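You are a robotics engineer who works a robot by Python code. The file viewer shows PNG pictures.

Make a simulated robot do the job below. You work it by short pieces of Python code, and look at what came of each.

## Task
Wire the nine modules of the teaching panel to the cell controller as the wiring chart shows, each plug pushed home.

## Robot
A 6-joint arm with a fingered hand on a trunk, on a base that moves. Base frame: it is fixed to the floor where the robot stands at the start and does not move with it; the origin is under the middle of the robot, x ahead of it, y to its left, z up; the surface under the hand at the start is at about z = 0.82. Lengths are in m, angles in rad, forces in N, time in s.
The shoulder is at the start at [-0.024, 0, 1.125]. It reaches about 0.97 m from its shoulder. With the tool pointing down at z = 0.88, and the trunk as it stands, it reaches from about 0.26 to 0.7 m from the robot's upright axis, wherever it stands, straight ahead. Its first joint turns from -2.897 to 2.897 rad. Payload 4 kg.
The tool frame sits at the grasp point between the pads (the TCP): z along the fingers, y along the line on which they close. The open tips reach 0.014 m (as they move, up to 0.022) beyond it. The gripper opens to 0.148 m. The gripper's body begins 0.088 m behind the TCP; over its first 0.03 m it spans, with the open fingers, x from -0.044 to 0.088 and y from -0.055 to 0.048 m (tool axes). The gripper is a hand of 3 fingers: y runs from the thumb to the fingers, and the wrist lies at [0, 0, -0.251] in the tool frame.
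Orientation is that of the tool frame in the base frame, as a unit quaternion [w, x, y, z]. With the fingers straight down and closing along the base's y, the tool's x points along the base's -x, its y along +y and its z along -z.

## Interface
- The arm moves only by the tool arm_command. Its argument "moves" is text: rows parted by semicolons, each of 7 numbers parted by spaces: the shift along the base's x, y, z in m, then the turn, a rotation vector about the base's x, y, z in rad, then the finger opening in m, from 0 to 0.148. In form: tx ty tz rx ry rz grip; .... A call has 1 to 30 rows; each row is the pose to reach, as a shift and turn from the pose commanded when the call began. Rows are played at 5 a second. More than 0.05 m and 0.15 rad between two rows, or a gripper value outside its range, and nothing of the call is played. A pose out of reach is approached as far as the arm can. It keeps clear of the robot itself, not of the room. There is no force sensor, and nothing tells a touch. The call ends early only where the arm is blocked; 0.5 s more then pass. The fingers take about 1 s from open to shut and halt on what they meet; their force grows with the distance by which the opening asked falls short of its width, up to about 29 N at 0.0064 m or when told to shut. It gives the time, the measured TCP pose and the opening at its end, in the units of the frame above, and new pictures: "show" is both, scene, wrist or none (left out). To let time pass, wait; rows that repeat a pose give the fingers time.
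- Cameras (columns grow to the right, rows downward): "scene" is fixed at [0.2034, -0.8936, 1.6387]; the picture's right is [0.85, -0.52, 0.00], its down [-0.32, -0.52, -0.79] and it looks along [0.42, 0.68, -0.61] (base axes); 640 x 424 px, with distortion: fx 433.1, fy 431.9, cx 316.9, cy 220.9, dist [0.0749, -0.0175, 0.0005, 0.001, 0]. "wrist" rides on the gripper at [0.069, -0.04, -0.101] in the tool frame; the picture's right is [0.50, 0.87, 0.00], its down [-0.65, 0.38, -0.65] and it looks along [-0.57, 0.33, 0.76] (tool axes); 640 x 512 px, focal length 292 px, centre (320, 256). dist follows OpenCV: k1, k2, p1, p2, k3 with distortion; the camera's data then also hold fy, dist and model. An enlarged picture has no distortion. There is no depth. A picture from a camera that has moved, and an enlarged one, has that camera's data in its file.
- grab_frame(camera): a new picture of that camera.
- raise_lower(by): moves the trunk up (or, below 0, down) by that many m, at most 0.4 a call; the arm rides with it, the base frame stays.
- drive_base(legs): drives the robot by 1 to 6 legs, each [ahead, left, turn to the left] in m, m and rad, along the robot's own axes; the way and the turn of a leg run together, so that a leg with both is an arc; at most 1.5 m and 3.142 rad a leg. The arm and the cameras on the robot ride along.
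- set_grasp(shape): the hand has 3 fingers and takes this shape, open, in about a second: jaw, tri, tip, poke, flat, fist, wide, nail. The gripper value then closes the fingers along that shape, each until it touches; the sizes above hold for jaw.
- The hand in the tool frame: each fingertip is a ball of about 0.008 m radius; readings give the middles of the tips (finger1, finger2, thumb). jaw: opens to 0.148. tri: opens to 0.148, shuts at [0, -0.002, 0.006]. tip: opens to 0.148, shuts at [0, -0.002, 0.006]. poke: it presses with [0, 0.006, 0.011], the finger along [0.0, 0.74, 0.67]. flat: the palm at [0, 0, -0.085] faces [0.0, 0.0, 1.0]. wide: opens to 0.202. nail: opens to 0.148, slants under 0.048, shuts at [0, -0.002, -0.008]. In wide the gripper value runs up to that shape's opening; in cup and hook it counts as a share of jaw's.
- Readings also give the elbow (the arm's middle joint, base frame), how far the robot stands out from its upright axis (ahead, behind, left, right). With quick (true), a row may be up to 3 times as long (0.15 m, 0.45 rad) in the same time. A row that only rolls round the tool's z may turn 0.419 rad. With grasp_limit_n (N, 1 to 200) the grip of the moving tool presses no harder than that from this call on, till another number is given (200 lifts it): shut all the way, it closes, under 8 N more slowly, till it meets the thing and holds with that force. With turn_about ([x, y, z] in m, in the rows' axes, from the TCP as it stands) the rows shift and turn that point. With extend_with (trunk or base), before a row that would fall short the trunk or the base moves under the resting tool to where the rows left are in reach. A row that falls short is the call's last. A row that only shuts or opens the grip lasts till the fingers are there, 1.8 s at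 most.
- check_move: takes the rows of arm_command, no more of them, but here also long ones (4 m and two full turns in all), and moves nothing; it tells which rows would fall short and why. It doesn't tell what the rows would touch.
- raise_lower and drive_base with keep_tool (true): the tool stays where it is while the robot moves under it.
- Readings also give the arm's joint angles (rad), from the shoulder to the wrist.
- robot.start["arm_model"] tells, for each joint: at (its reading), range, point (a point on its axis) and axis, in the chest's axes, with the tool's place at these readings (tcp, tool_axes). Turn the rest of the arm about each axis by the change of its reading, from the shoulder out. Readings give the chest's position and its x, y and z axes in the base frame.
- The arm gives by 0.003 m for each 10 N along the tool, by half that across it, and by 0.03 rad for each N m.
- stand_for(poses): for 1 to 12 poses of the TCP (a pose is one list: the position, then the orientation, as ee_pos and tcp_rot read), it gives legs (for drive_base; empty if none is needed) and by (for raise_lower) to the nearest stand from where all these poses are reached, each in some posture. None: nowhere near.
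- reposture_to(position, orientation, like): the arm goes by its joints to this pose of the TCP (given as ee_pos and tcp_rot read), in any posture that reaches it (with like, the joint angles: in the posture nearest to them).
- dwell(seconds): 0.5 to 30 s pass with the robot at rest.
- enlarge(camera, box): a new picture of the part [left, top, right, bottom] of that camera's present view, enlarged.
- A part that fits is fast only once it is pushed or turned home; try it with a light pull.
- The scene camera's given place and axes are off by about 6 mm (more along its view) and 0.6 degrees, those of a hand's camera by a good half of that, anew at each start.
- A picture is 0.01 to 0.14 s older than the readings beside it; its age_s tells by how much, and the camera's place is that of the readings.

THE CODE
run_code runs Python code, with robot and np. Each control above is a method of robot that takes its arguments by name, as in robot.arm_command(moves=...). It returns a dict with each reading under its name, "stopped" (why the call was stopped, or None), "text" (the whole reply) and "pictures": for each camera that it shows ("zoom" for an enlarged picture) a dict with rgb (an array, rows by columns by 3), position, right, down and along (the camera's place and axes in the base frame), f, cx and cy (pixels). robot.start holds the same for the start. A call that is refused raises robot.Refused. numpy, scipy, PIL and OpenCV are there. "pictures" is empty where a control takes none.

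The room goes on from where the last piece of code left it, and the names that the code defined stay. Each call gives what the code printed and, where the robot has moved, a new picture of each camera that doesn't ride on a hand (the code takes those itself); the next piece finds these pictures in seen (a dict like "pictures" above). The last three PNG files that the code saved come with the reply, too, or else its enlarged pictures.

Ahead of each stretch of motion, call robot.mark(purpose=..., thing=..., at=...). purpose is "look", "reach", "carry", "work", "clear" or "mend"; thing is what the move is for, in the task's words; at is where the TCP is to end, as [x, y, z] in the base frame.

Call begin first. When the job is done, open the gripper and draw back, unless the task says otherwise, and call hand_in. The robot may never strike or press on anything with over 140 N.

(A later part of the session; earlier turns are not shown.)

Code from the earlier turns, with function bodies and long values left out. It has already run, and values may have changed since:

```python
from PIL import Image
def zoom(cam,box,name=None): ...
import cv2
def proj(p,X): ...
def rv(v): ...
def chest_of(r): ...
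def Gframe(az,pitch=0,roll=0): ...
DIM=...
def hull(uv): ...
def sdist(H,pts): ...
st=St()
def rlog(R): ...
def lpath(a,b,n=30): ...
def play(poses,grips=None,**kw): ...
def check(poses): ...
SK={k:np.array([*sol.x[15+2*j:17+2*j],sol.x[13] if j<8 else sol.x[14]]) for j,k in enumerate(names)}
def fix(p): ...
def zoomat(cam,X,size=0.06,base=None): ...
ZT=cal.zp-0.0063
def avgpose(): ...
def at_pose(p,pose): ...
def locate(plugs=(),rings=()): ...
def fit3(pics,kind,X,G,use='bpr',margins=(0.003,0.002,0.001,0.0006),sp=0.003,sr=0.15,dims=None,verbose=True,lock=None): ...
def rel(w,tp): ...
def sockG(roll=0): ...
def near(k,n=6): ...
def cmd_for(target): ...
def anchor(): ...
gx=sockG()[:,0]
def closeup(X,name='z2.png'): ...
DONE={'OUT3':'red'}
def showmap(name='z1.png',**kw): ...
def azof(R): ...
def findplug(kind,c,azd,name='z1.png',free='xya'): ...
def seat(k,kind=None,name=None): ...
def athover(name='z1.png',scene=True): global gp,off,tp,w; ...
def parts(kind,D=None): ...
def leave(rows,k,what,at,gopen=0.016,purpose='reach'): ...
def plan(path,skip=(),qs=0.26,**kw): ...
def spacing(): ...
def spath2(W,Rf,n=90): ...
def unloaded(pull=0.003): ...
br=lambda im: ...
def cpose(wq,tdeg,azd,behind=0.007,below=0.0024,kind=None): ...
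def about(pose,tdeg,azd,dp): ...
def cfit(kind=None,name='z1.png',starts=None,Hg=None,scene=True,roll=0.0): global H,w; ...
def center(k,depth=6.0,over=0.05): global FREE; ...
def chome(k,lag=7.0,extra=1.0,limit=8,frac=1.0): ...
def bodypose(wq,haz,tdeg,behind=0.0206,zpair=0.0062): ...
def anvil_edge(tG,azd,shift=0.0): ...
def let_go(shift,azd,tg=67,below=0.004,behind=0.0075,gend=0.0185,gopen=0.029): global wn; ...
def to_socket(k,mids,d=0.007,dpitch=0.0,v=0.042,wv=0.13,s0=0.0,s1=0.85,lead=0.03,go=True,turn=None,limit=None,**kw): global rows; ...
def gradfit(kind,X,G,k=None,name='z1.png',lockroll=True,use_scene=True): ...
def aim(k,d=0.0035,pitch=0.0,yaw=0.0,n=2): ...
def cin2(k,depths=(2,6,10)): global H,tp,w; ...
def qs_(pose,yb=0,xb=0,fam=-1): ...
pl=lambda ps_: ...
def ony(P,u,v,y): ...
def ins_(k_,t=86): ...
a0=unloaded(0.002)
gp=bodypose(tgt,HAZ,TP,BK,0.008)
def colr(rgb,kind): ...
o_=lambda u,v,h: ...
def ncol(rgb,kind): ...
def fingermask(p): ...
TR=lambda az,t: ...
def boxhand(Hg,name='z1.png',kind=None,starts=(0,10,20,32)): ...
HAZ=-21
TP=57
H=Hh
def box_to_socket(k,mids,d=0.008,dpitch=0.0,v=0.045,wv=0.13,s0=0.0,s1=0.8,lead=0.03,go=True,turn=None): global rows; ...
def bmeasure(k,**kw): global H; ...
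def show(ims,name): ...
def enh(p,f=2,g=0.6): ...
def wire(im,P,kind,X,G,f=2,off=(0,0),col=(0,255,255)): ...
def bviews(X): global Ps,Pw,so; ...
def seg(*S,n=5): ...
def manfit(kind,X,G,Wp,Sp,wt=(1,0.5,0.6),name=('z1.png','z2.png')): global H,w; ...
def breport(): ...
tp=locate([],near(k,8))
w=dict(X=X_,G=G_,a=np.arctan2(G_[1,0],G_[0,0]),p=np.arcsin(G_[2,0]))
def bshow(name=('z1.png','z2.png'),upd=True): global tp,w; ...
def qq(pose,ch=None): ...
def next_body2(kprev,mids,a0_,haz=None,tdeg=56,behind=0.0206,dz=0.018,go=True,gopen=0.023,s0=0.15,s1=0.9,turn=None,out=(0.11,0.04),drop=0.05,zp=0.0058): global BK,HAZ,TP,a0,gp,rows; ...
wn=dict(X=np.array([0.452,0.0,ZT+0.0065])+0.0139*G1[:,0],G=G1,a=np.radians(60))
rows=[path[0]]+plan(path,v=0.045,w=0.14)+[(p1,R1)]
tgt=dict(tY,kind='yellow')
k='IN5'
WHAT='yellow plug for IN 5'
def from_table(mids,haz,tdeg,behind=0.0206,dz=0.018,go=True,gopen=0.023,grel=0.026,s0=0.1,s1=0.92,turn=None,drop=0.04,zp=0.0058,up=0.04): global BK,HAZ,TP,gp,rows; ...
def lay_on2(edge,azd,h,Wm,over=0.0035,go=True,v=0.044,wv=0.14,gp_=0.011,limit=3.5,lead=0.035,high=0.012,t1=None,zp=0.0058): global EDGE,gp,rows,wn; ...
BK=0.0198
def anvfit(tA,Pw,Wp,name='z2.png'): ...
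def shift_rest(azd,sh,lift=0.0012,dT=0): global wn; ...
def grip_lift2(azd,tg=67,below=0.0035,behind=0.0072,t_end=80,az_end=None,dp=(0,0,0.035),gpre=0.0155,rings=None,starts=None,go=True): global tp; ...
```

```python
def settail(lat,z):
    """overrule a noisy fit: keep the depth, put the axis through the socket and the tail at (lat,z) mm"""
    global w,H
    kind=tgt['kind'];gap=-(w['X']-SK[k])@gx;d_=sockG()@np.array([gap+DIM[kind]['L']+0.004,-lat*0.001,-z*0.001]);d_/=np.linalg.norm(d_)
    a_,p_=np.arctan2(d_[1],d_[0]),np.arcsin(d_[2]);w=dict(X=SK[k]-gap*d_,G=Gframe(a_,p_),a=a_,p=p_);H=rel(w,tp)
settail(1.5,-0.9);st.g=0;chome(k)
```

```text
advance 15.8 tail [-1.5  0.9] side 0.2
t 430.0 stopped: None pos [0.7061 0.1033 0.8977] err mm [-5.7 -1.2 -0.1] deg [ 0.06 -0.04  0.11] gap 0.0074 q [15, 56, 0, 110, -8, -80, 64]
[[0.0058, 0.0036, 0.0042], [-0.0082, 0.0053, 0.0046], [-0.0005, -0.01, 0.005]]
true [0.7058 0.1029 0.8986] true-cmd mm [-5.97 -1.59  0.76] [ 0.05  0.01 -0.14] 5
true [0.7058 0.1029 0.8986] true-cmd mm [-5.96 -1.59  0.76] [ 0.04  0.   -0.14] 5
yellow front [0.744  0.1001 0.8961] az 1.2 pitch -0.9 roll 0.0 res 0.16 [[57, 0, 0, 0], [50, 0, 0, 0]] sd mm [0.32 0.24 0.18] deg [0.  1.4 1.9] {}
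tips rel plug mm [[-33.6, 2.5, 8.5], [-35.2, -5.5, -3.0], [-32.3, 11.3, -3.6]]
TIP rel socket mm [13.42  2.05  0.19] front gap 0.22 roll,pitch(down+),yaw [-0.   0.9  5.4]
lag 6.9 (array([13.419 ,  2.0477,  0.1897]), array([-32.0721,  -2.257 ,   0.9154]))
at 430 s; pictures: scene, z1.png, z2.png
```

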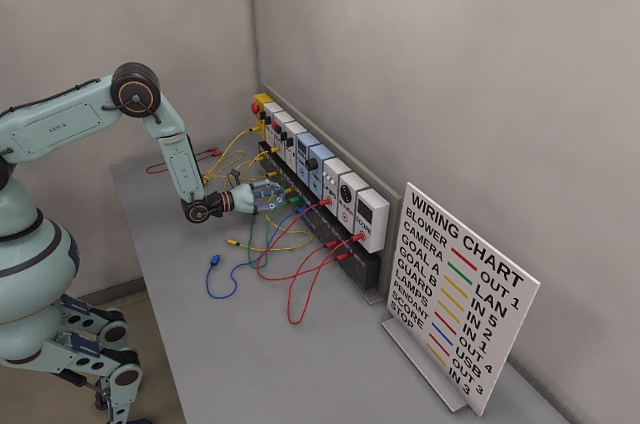

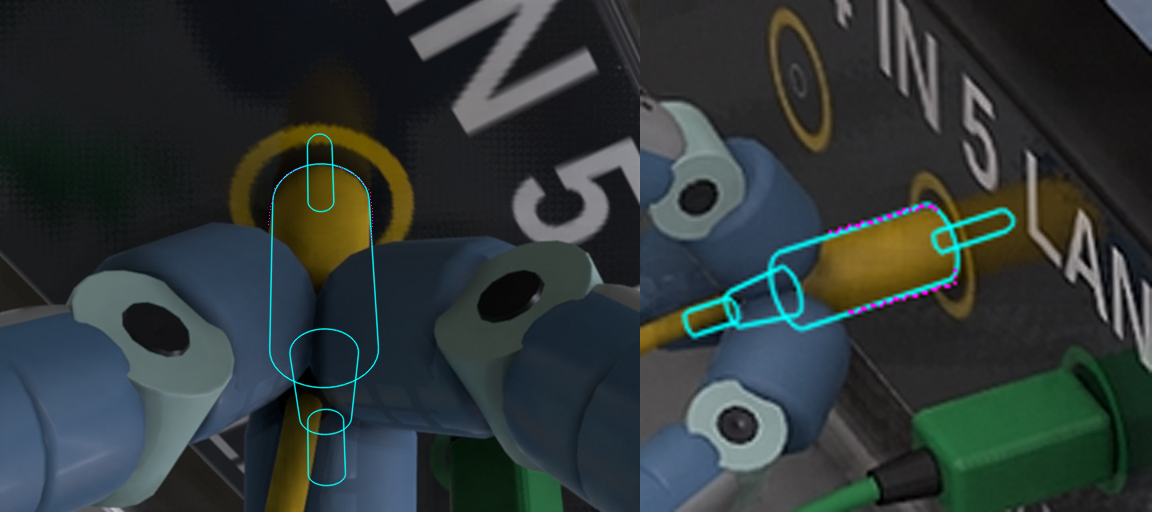

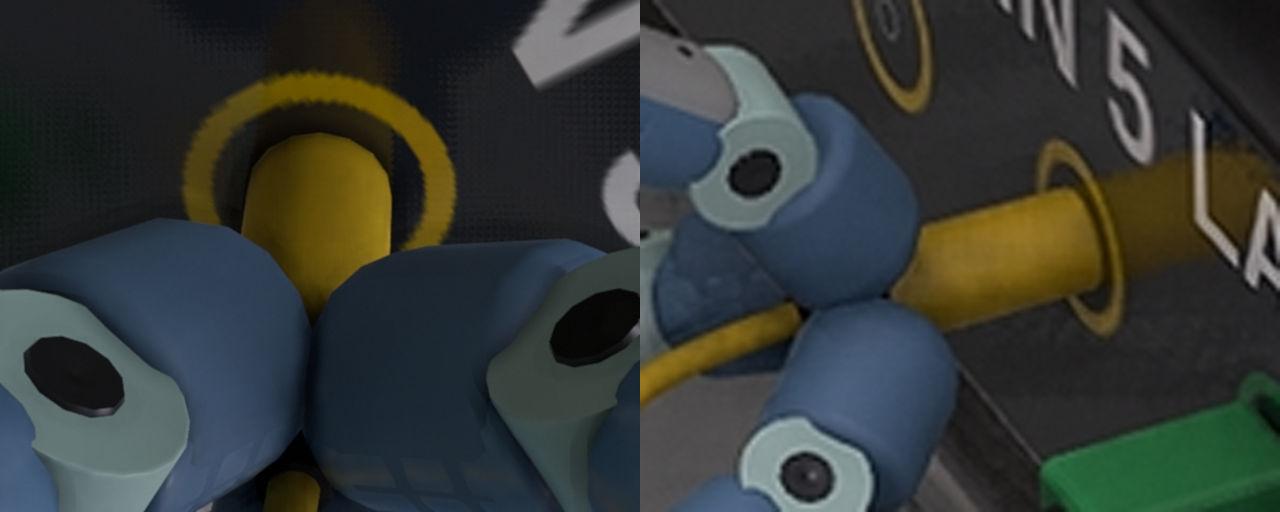

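```python
DONE['IN5']='yellow'
im,g=showmap('z1.png',x0=0.25,x1=0.85,y0=-0.1,y1=0.7,res=0.0007)
p=zoom('scene',[135,115,305,228]);Image.fromarray(enh(p,2,0.8)).save('z2.png')
p=robot.grab_frame(camera='wrist')['pictures']['wrist'];Image.fromarray(enh(p,2,0.7)).save('z3.png')
```

```text
at 430 s; pictures: z1.png, z2.png, z3.png
```

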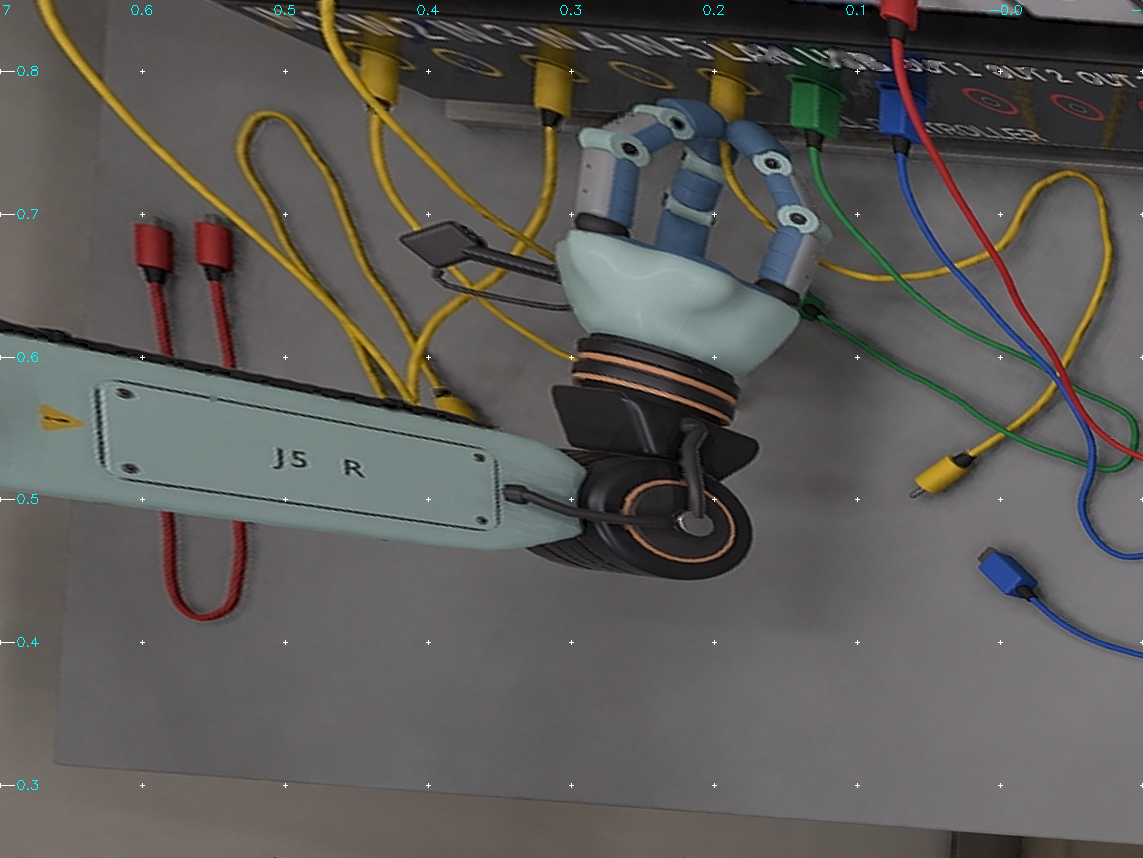

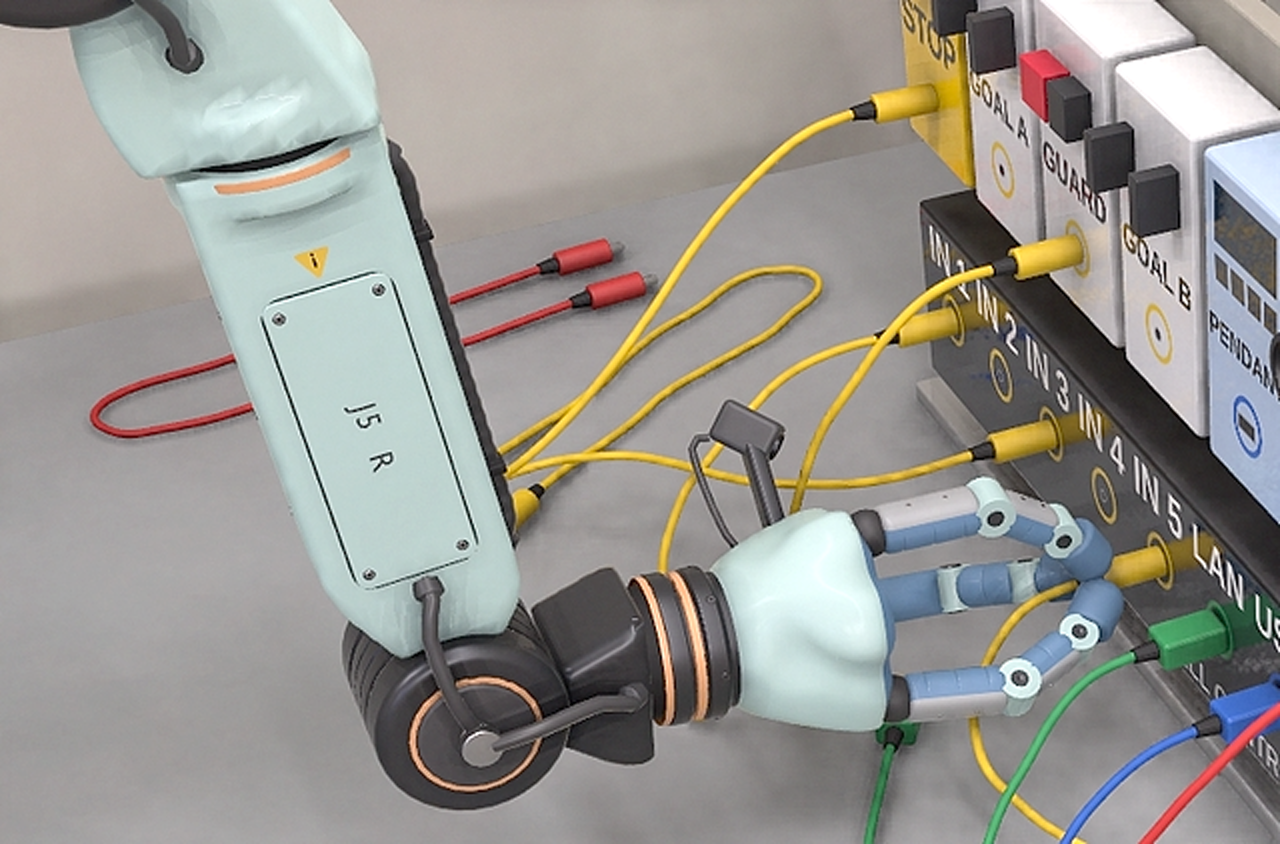

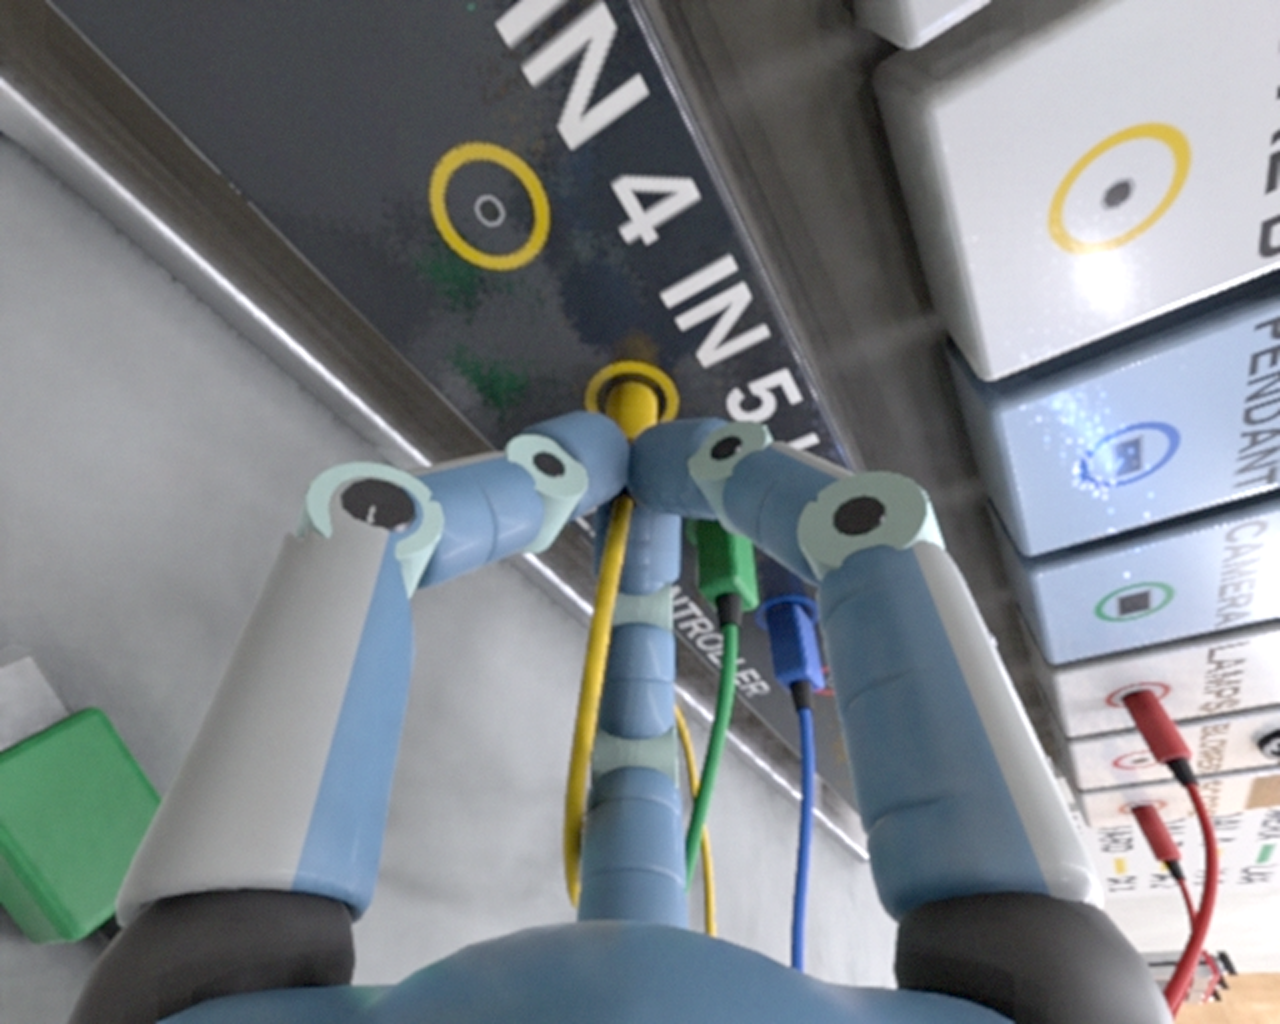

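```python
def mkf(kind,X,azd):
    return dict(kind=kind,X=np.r_[X[:2],ZT+0.0065],G=Gframe(np.radians(azd)),a=np.radians(azd))
tY3=mkf('yellow',(0.524,0.405),-149);CH=chest_of(st.r)
for az in(-125,-130,-135,-140,-145):
    for T in(40,46,52):
        print(az,T,qq(bodypose(tY3,az,T,0.0206)))
```

```text
-125 40 [([-26, 64, 58, 159, -88, 40], 4)]
-125 46 [([-27, 69, 49, -22, 97, -141], 17), ([-27, 69, 49, 157, -97, 39], 6)]
-125 52 [([-28, 76, 38, -25, 107, -143], 7), ([-28, 76, 38, 155, -107, 37], 7)]
-130 40 [([-25, 65, 56, 162, -90, 42], 2)]
-130 46 [([-26, 71, 46, 160, -100, 41], 3)]
-130 52 [([-26, 79, 33, -22, 111, -141], 4), ([-26, 79, 33, 158, -111, 39], 4)]
-135 40 [([-24, 66, 54, 164, -92, 45], 0)]
-135 46 [([-25, 72, 43, 163, -102, 44], 1)]
-135 52 [([-25, 81, 26, 160, -115, 41], 0)]
-140 40 [([-23, 67, 52, 167, -94, 48], -2)]
-140 46 [([-24, 73, 40, 166, -105, 47], -1)]
-140 52 [([-24, 86, 16, 163, -121, 43], -5), ([-24, 90, 8, 162, -125, 42], -10)]
-145 40 [([-22, 67, 50, 169, -95, 51], -5)]
-145 46 [([-22, 75, 37, 168, -107, 50], -4)]
-145 52 []
at 430 s; pictures: none, as the robot has not moved
```

```python
tgt=dict(tY3);WHAT='yellow plug for IN 2'
def next_w(kprev,Wm,haz,tdeg,a0_=None,behind=0.0206,dz=0.018,go=True,gopen=0.023,zp=0.0058,pull=0.002,drop=0.035,back=0.05,v=0.044,wv=0.14,qs=0.27):
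    """light pull, let go, and follow way points [x,y,z,az,T] to the hover over tgt"""
    global gp,a0,rows,BK,HAZ,TP
    HAZ=haz;BK=behind;TP=tdeg;gp=bodypose(tgt,HAZ,TP,BK,zp);hov=gp[0]+[0,0,dz];a0=a0_ or unloaded(pull)
    z_=a0[1][:,2];az0=np.degrees(np.arctan2(z_[1],z_[0]));T0=np.degrees(np.arccos(-z_[2]));dR=rlog(TR(np.radians(az0),np.radians(T0)).T@a0[1])
    W=[list(a0[0])+[az0,T0],list(a0[0]-back*gx+[0,0,0.008])+[az0,T0-2]]+[list(x) for x in Wm]+[list(hov+[0,0,drop])+[haz+0.03*(Wm[-1][3]-haz),tdeg],list(hov)+[haz,tdeg]]
    path=spath2(W,TR);n=len(path);path=[(p_,R_@rv(dR*max(0,1-i/(0.3*n)))) for i,(p_,R_) in enumerate(path)]
    rows=plan(path,skip=[kprev],v=v,w=wv,qs=qs);c_=check([a0]+rows[:-1]+[gp]).split('\n')[0];print(c_)
    if not go or 'every row' not in c_: print([np.round(p_,3).tolist()+[int(np.degrees(azof(R_)))] for p_,R_ in rows]);return
    leave(rows,kprev,WHAT,gp[0],gopen=gopen);return True
Wm=[[0.585,0.112,0.925,-14,72],[0.535,0.135,0.955,-48,56],[0.495,0.22,0.965,-88,47],[0.50,0.33,0.95,-120,45]]
next_w('IN5',Wm,-137,45,behind=0.0197,go=False)
```

```text
q start [15, 56, 0, 110, -8, -80, 64] end [-24, 69, 0, 46, 164, -102, 45] min|q6| 49 limit margin -0 ikerr 0.0000
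clear {'panel': (0.018, 'tips', 0.0), 'board': (0.058, 'tips', 0.0), 'plugs': (0.021, 'knuckle', 0.0), 'table': (0.037, 'palm', 0.0)}
22 rows
every row is in reach
[[0.681, 0.107, 0.901, -7], [0.638, 0.109, 0.909, -7], [0.601, 0.11, 0.919, -11], [0.576, 0.114, 0.929, -16], [0.564, 0.117, 0.936, -23], [0.555, 0.121, 0.942, -30], [0.546, 0.126, 0.948, -38], [0.538, 0.132, 0.953, -45], [0.529, 0.142, 0.958, -52], [0.52, 0.155, 0.962, -60], [0.512, 0.17, 0.964, -68], [0.504, 0.188, 0.965, -75], [0.498, 0.208, 0.965, -83], [0.493, 0.231, 0.965, -91], [0.49, 0.254, 0.963, -99], [0.49, 0.279, 0.96, -107], [0.494, 0.308, 0.955, -115], [0.506, 0.346, 0.945, -123], [0.523, 0.383, 0.929, -130], [0.537, 0.41, 0.9, -135], [0.54, 0.415, 0.866, -136], [0.539, 0.414, 0.853, -137]]
at 430 s; pictures: scene
```

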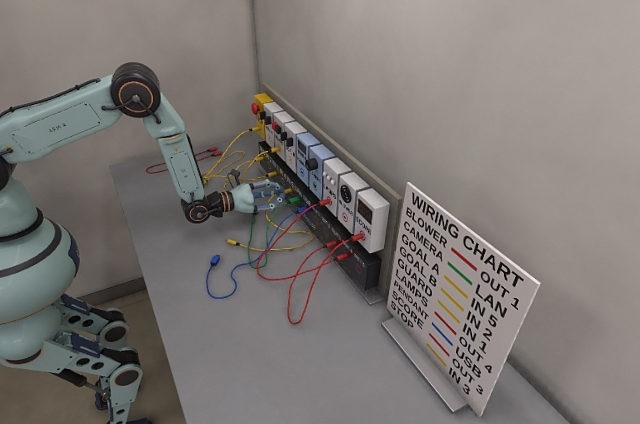

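```python
if next_w('IN5',Wm,-137,45,behind=0.0197):
    im=seat('IN5');athover();show([im],'z2.png')
    im,g=showmap('z3.png',x0=0.25,x1=0.85,y0=-0.2,y1=0.7,res=0.0008)
```

```text
q start [15, 56, 0, 110, -8, -80, 64] end [-24, 69, 0, 46, 164, -102, 45] min|q6| 49 limit margin -0 ikerr 0.0000
clear {'panel': (0.018, 'tips', 0.0), 'board': (0.058, 'tips', 0.0), 'plugs': (0.021, 'knuckle', 0.0), 'table': (0.037, 'palm', 0.0)}
22 rows
every row is in reach
t 430.9 stopped: None pos [0.7034 0.1029 0.8971] err mm [ 1.  -2.1 -0.7] deg [0.16 0.01 0.01] gap 0.0065 q [15, 56, 0, 111, -8, -80, 64]
t 437.0 stopped: None pos [0.5404 0.4123 0.852 ] err mm [ 0.9 -1.5 -0.9] deg [-0.31 -0.09  0.39] gap 0.023 q [-24, 69, 0, 47, 164, -101, 45]
IN5 front gap mm 0.31 [80, 0, 19, 0]
yellow front [0.5216 0.4069 0.8274] az -148.5 pitch 0.0 roll 0.0 res 0.04 [[116, 0, 34, 0]] sd mm [0.08 0.06 0.01] deg [0.  0.  0.2] {}
yellow front [0.5245 0.405  0.8274] az -148.8 pitch -0.0 roll 0.0 res 0.09 [[72, 0, 3, 0]] sd mm [0.18 0.21 0.01] deg [0.  0.  0.6] {}
yellow front [0.524  0.4054 0.8274] az -148.6 pitch 0.0 roll 0.0 res 0.05 [[116, 0, 32, 0]] sd mm [0.09 0.07 0.01] deg [0.  0.  0.2] {}
true-cmd [ 1.4 -2.3 -1. ]
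tips rel plug mm [[0.5, 7.3, 34.4], [-16.4, -13.6, 13.9], [-23.9, 19.8, 14.1]]
at 437 s; pictures: scene, z1.png, z2.png, z3.png
```

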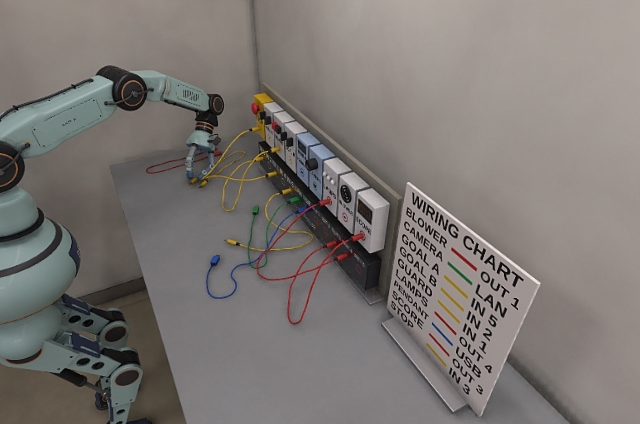

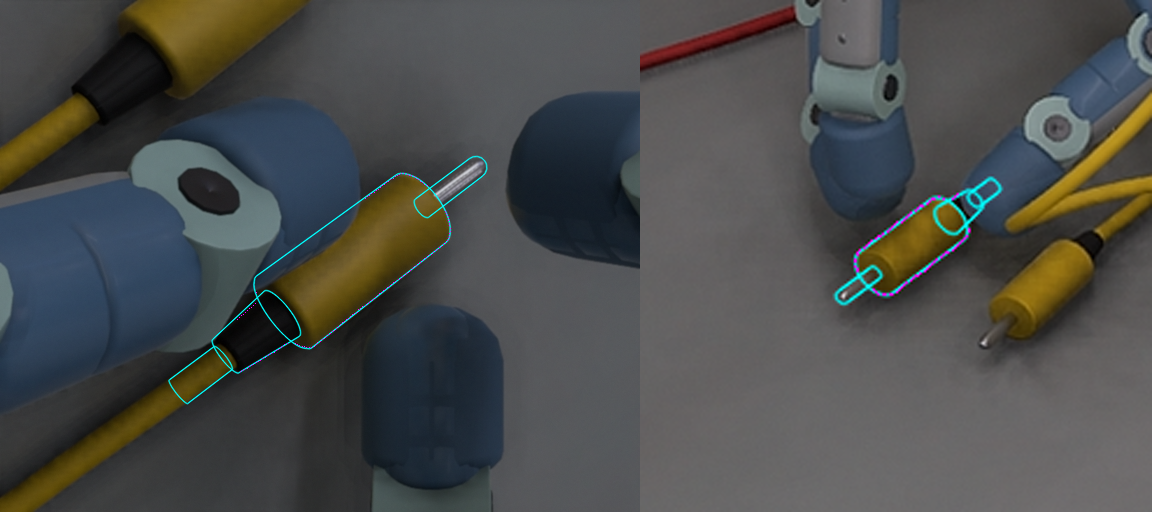

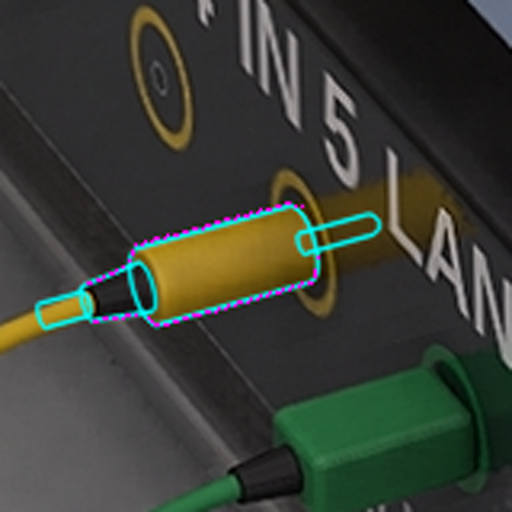

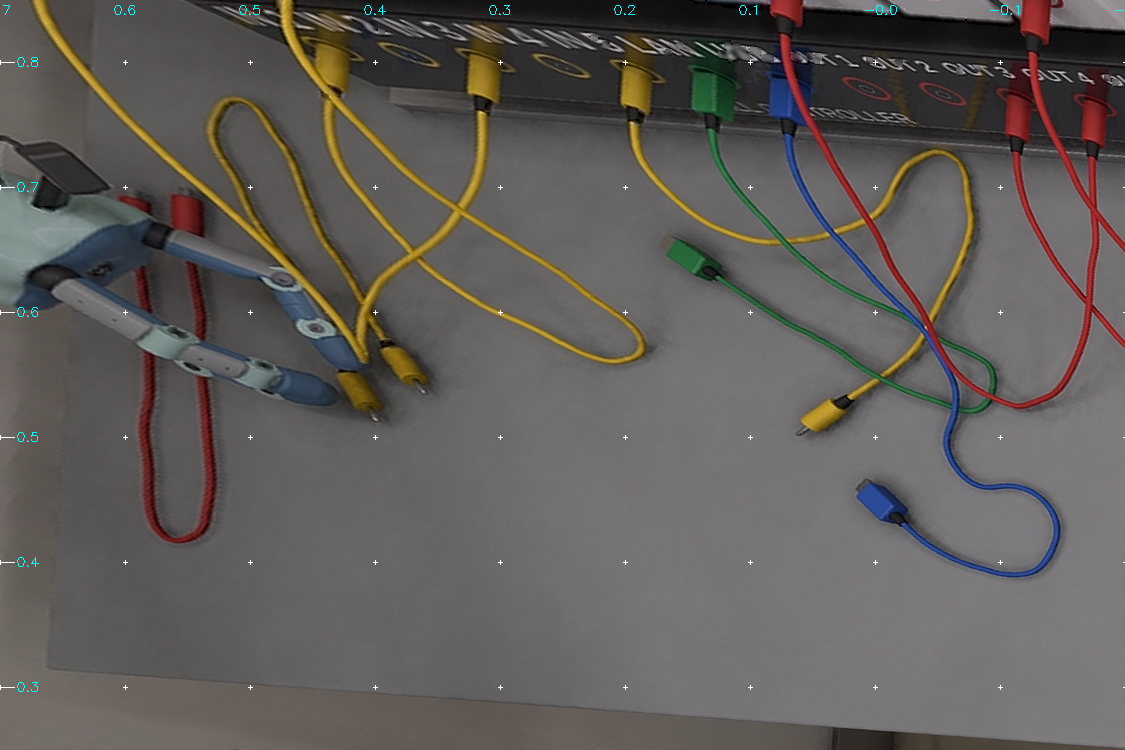

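```python
for k_ in('IN3','IN1','GUARD','STOP','IN5','LAN','OUT3','OUT4'): seat(k_)
k='IN2';tA=findplug('blue',(0.448,-0.005),47,'z2.png')
e=anvil_edge(tA,-60,-0.001)
Wm=[[0.521,0.403,0.861,-135,45],[0.462,0.35,0.868,-124,45],[0.425,0.25,0.868,-105,46],[0.412,0.13,0.868,-82,47]]
lay_on2(e,-60,0.013,Wm,go=False,t1=48,v=0.046,over=0.0045)
```

```text
IN3 front gap mm 0.04 [74, 0, 19, 0]
IN1 front gap mm 0.27 [63, 0, 6, 0]
GUARD front gap mm 0.14 [86, 0, 7, 0]
STOP front gap mm -0.16 [70, 0, 18, 0]
IN5 front gap mm 0.30 [79, 0, 19, 0]
LAN front gap mm 0.36 [81, 0, 19, 0]
OUT3 front gap mm -0.05 [96, 0, 22, 0]
OUT4 front gap mm -0.23 [98, 0, 22, 0]
blue front [0.4571 0.0047 0.8274] az 46.5 pitch -0.0 roll 0.0 res 0.16 [[92, 0, 11, 0]] sd mm [0.13 0.12 0.01] deg [0.  0.  0.3] {}
supported length 17.2 mm
q start [-25, 70, 0, 46, 164, -101, 46] end [15, 37, 0, 138, 42, -48, 64] min|q6| 48 limit margin -0 ikerr 0.0000
clear {'table': (0.051, 'palm', 0.0)}
14 rows
every row is in reach [0.538  0.4167 0.8349] [ 0.4452 -0.0033  0.8497]
[[0.538, 0.417, 0.842, -137], [0.528, 0.409, 0.854, -135], [0.502, 0.389, 0.869, -132], [0.471, 0.36, 0.869, -126], [0.445, 0.323, 0.867, -118], [0.431, 0.282, 0.867, -110], [0.423, 0.239, 0.868, -103], [0.417, 0.197, 0.867, -95], [0.414, 0.157, 0.867, -87], [0.412, 0.122, 0.869, -80], [0.412, 0.097, 0.87, -73], [0.413, 0.073, 0.872, -66], [0.42, 0.043, 0.869, -60], [0.436, 0.012, 0.86, -59], [0.443, 0.001, 0.855, -59], [0.445, -0.003, 0.85, -59]]
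at 437 s; pictures: scene, z2.png
```

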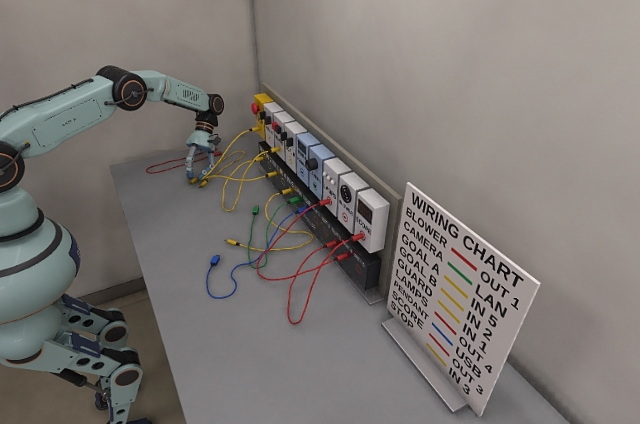

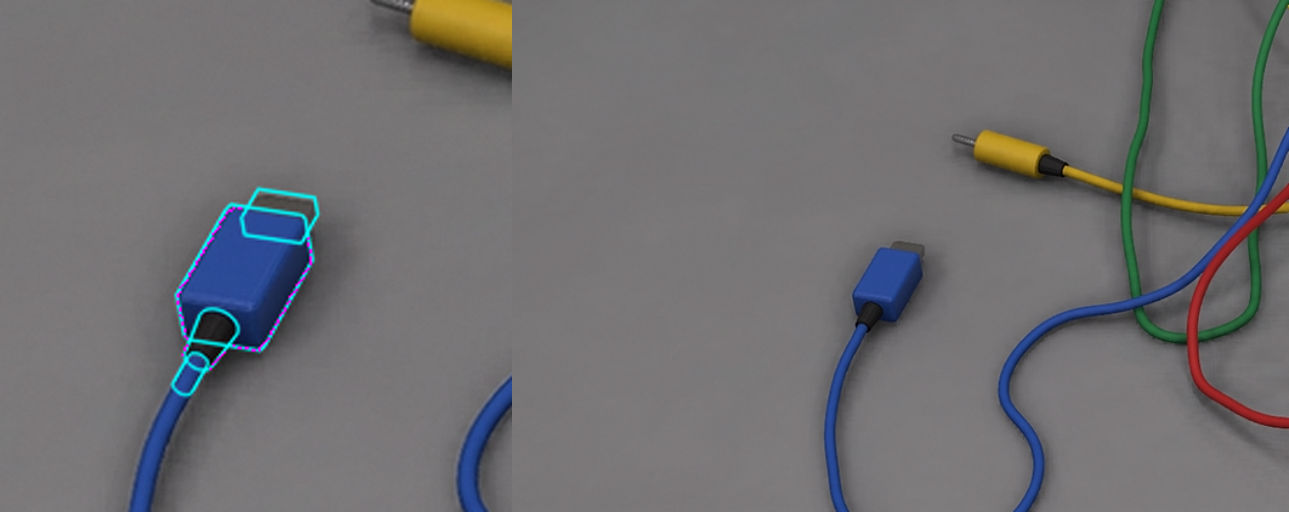

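```python
Wm=[[0.521,0.403,0.861,-135,45],[0.462,0.35,0.868,-123,45],[0.425,0.25,0.868,-103,46],[0.412,0.13,0.868,-78,47]]
def see_rest2(tA,name=('z1.png','z2.png'),starts=((0,0),(0,12),(0,-12),(9,0),(9,10),(9,-10)),rings=None):
    """hand pose from the readings and the resting plug seen by both cameras"""
    global tp,w
    kind=tgt['kind'];pose=avgpose();L=DIM[kind]['L'];c_=tA['X']-0.0139*tA['G'][:,0]
    tp=(pose[0]+TOFF,pose[1]);Pw=at_pose(zoomat('wrist',wn['X']-0.012*wn['G'][:,0],0.08),tp);Ps=fix(zoomat('scene',wn['X']));out=[]
    for pt_,yw in starts:
        G_=wn['G']@Gframe(np.radians(yw),np.radians(pt_));X_=wn['X']-(L-0.006)*wn['G'][:,0]+(L-0.006)*G_[:,0]
        try: f_=fit3([Pw,Ps],kind,X_,G_,use='bpr',margins=(0.006,0.004,0.003,0.002,0.001,0.0006),sp=0.005,sr=0.25,verbose=False)
        except Exception: continue
        good=0
        for p_,e_ in zip((Pw,Ps),f_['E']):
            sc=p_['f']/((f_['X']-p_['position'])@p_['along'])
            for q_,ee in zip(parts(kind),e_):
                if len(ee): good+=np.sum(np.exp(-(sdist(hull(proj(p_,f_['X']+q_@f_['G'].T)),ee)/sc/0.00015)**2/2))
        out.append((good,f_))
    out.sort(key=lambda o:-o[0]);w=out[0][1]
    print('scores',[round(o[0]) for o in out],'front',w['X'],'az %.1f pitch %.1f'%tuple(np.degrees([w['a'],w['p']])),'true-cmd',np.round((tp[0]-st.p)*1000,1))
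    print('tips rel plug mm',[np.round(w['G'].T@(tp[0]+tp[1]@np.array(t_)-w['X'])*1000,1).tolist() for t_ in st.r['fingertips']])
    print('front/shoulder rel anvil centre',[np.round((w['X']-s_*w['G'][:,0]-c_)@tA['G']*1000,1) for s_ in(0,L)])
    a_=wire(enh(Pw),Pw,tA['kind'],tA['X'],tA['G'])
    for q_ in parts(kind): cv2.polylines(a_,[(hull(proj(Pw,w['X']+q_@w['G'].T))*2).astype(np.int32)],True,(255,0,255),1)
    Image.fromarray(a_).save(name[0]);o=proj(Ps,c_).astype(int)-[80,64];b_=cv2.resize(enh(Ps,1)[o[1]:o[1]+128,o[0]:o[0]+160],None,fx=6,fy=6,interpolation=cv2.INTER_CUBIC);b_=wire(b_,Ps,tA['kind'],tA['X'],tA['G'],6,o)
    for q_ in parts(kind): cv2.polylines(b_,[((hull(proj(Ps,w['X']+q_@w['G'].T))-o)*6).astype(np.int32)],True,(255,0,255),1)
    Image.fromarray(b_).save(name[1])
TOFF=np.zeros(3)
if lay_on2(e+[0.001,0.002,0],-52,0.013,Wm,t1=48,v=0.046,over=0.005):
    wn=dict(wn,G=Gframe(np.radians(-62)));see_rest2(tA)
    im,g=showmap('z3.png',x0=0.25,x1=0.85,y0=-0.2,y1=0.7,res=0.0008)
```

```text
q start [-25, 70, 0, 46, 164, -101, 46] end [19, 37, 0, 140, 30, -50, 66] min|q6| 48 limit margin -0 ikerr 0.0000
clear {'table': (0.051, 'palm', 0.0)}
15 rows
every row is in reach [0.538  0.4167 0.8349] [ 0.4465 -0.0005  0.8497]
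t 438.4 stopped: None pos [0.5399 0.4123 0.8367] err mm [ 1.9 -4.4  1.8] deg [-0.41 -0.33  0.14] gap 0.0205 q [-24, 71, 0, 45, 164, -101, 46]
[[0.0106, 0.0064, 0.0041], [-0.013, 0.0093, 0.0053], [-0.0009, -0.0144, 0.0031]] spacing 26.7
t 442.2 stopped: None pos [ 0.4451 -0.0016  0.8508] err mm [-1.4 -1.1  1.1] deg [ 0.09  0.16 -0.23] gap 0.0171 q [19, 37, 0, 139, 30, -50, 65]
[[0.01, 0.0053, 0.0033], [-0.0118, 0.0063, 0.0046], [0.0002, -0.014, 0.0035]] spacing 23.6
scores [123, 123, 123, 122, 115, 113] front [ 0.4559 -0.017   0.8401] az -57.6 pitch 0.3 true-cmd [-1.1 -0.4  0.9]
tips rel plug mm [[-9.2, 1.2, 16.7], [-19.5, -11.7, 2.4], [-22.3, 11.7, 3.1]]
front/shoulder rel anvil centre [array([ -2.6, -14. ,  12.8]), array([ 4.2, 13.1, 12.6])]
at 442 s; pictures: scene, z1.png, z2.png, z3.png
```

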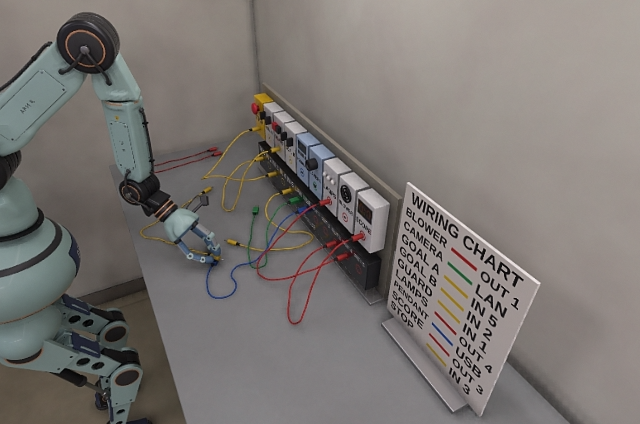

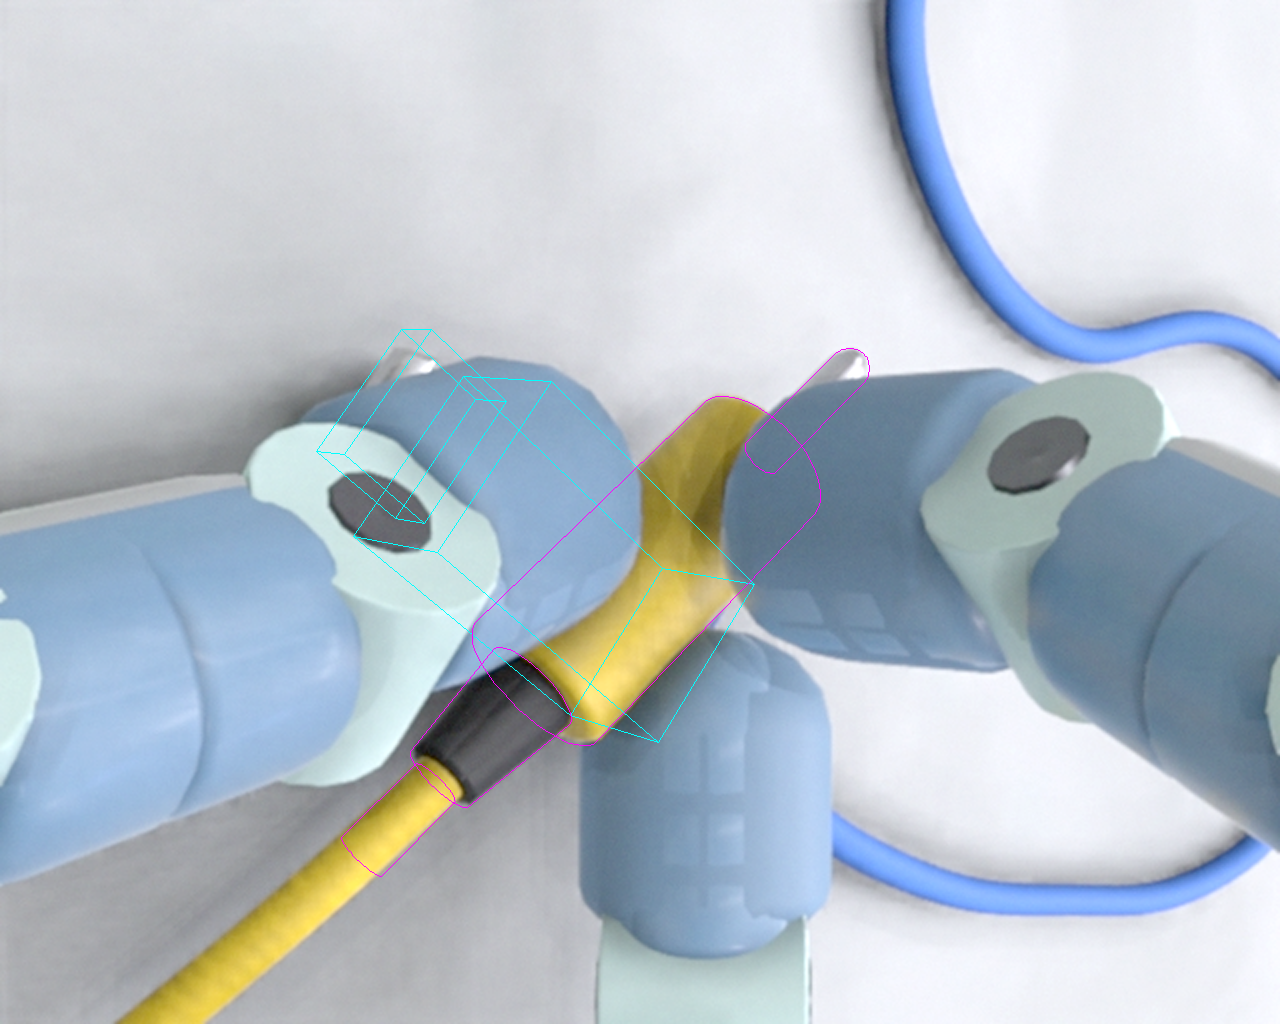

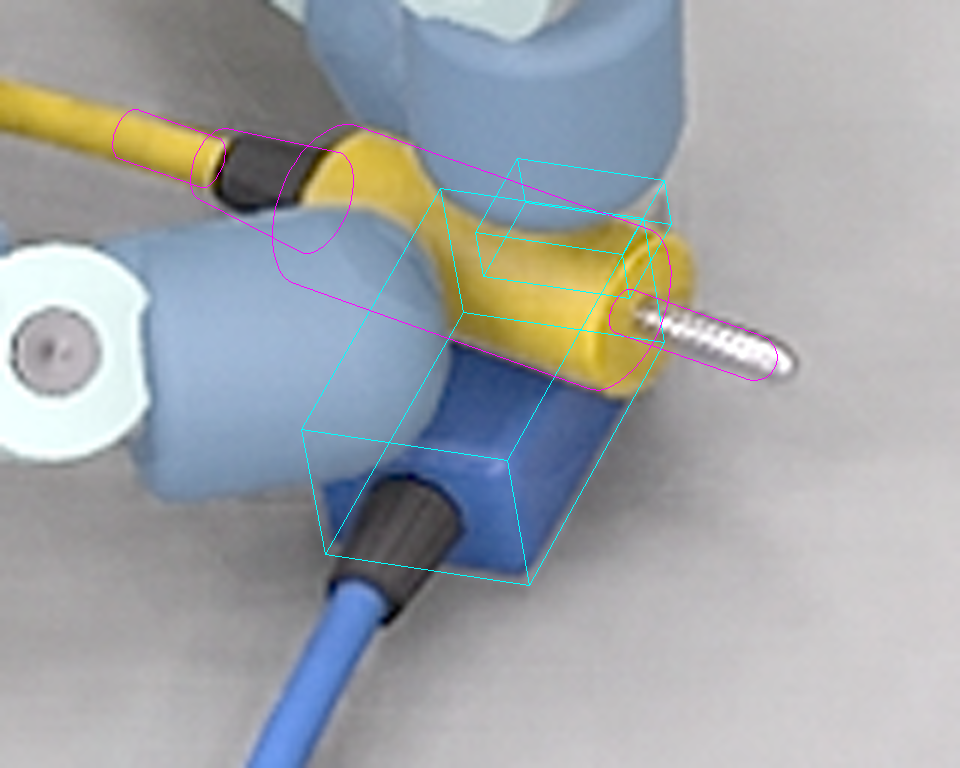

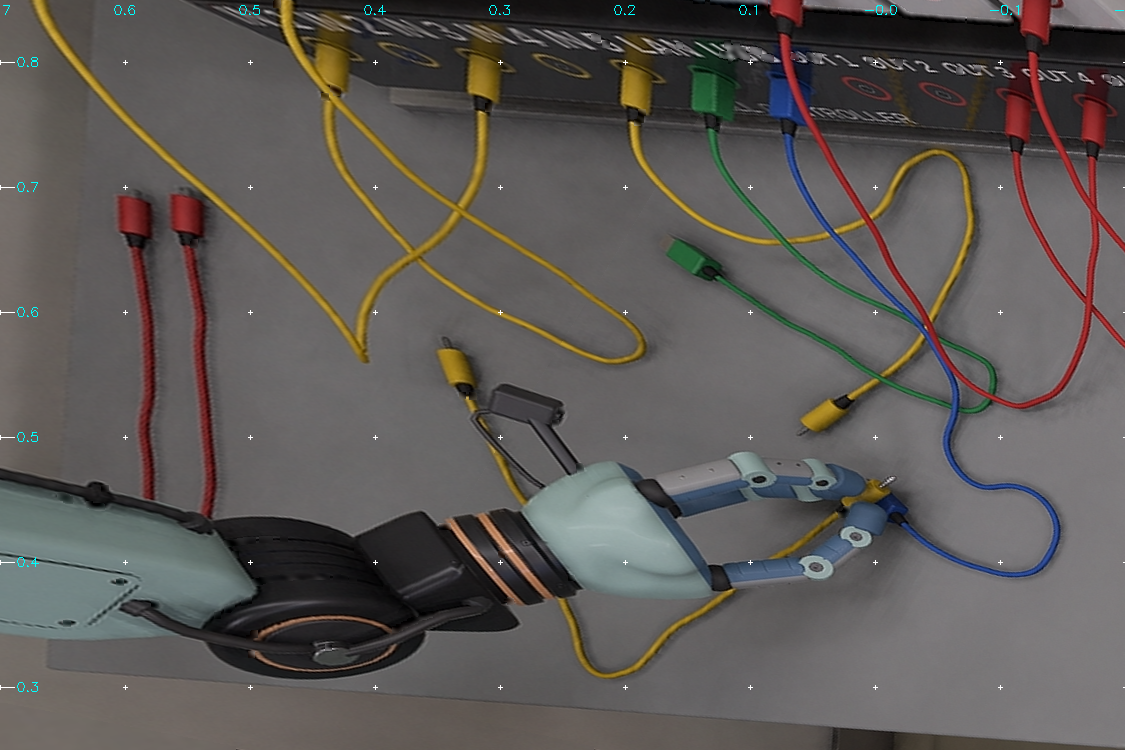

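```python
if let_go([0,0,0],-58,tg=66):
    see_rest2(tA)
```

```text
t 445.1 stopped: None pos [0.4366 0.0128 0.8446] err mm [-0.1 -2.7  1.4] deg [ 0.12 -0.01 -0.15] gap 0.0188 q [8, 51, 0, 139, 45, -77, 74]
[[0.0127, 0.0075, 0.005], [-0.0127, 0.0083, 0.0048], [0.0, -0.0172, 0.0047]]
scores [126, 126, 126, 125, 125, 125] front [ 0.4493 -0.0192  0.843 ] az -71.2 pitch 4.3 true-cmd [-0.2 -1.5  0.9]
tips rel plug mm [[-24.2, 1.0, 14.4], [-31.3, -14.2, -4.7], [-38.7, 13.2, -5.9]]
front/shoulder rel anvil centre [array([ -8.8, -10.8,  15.6]), array([ 4.2, 13.9, 13.5])]
at 445 s; pictures: scene, z1.png, z2.png
```

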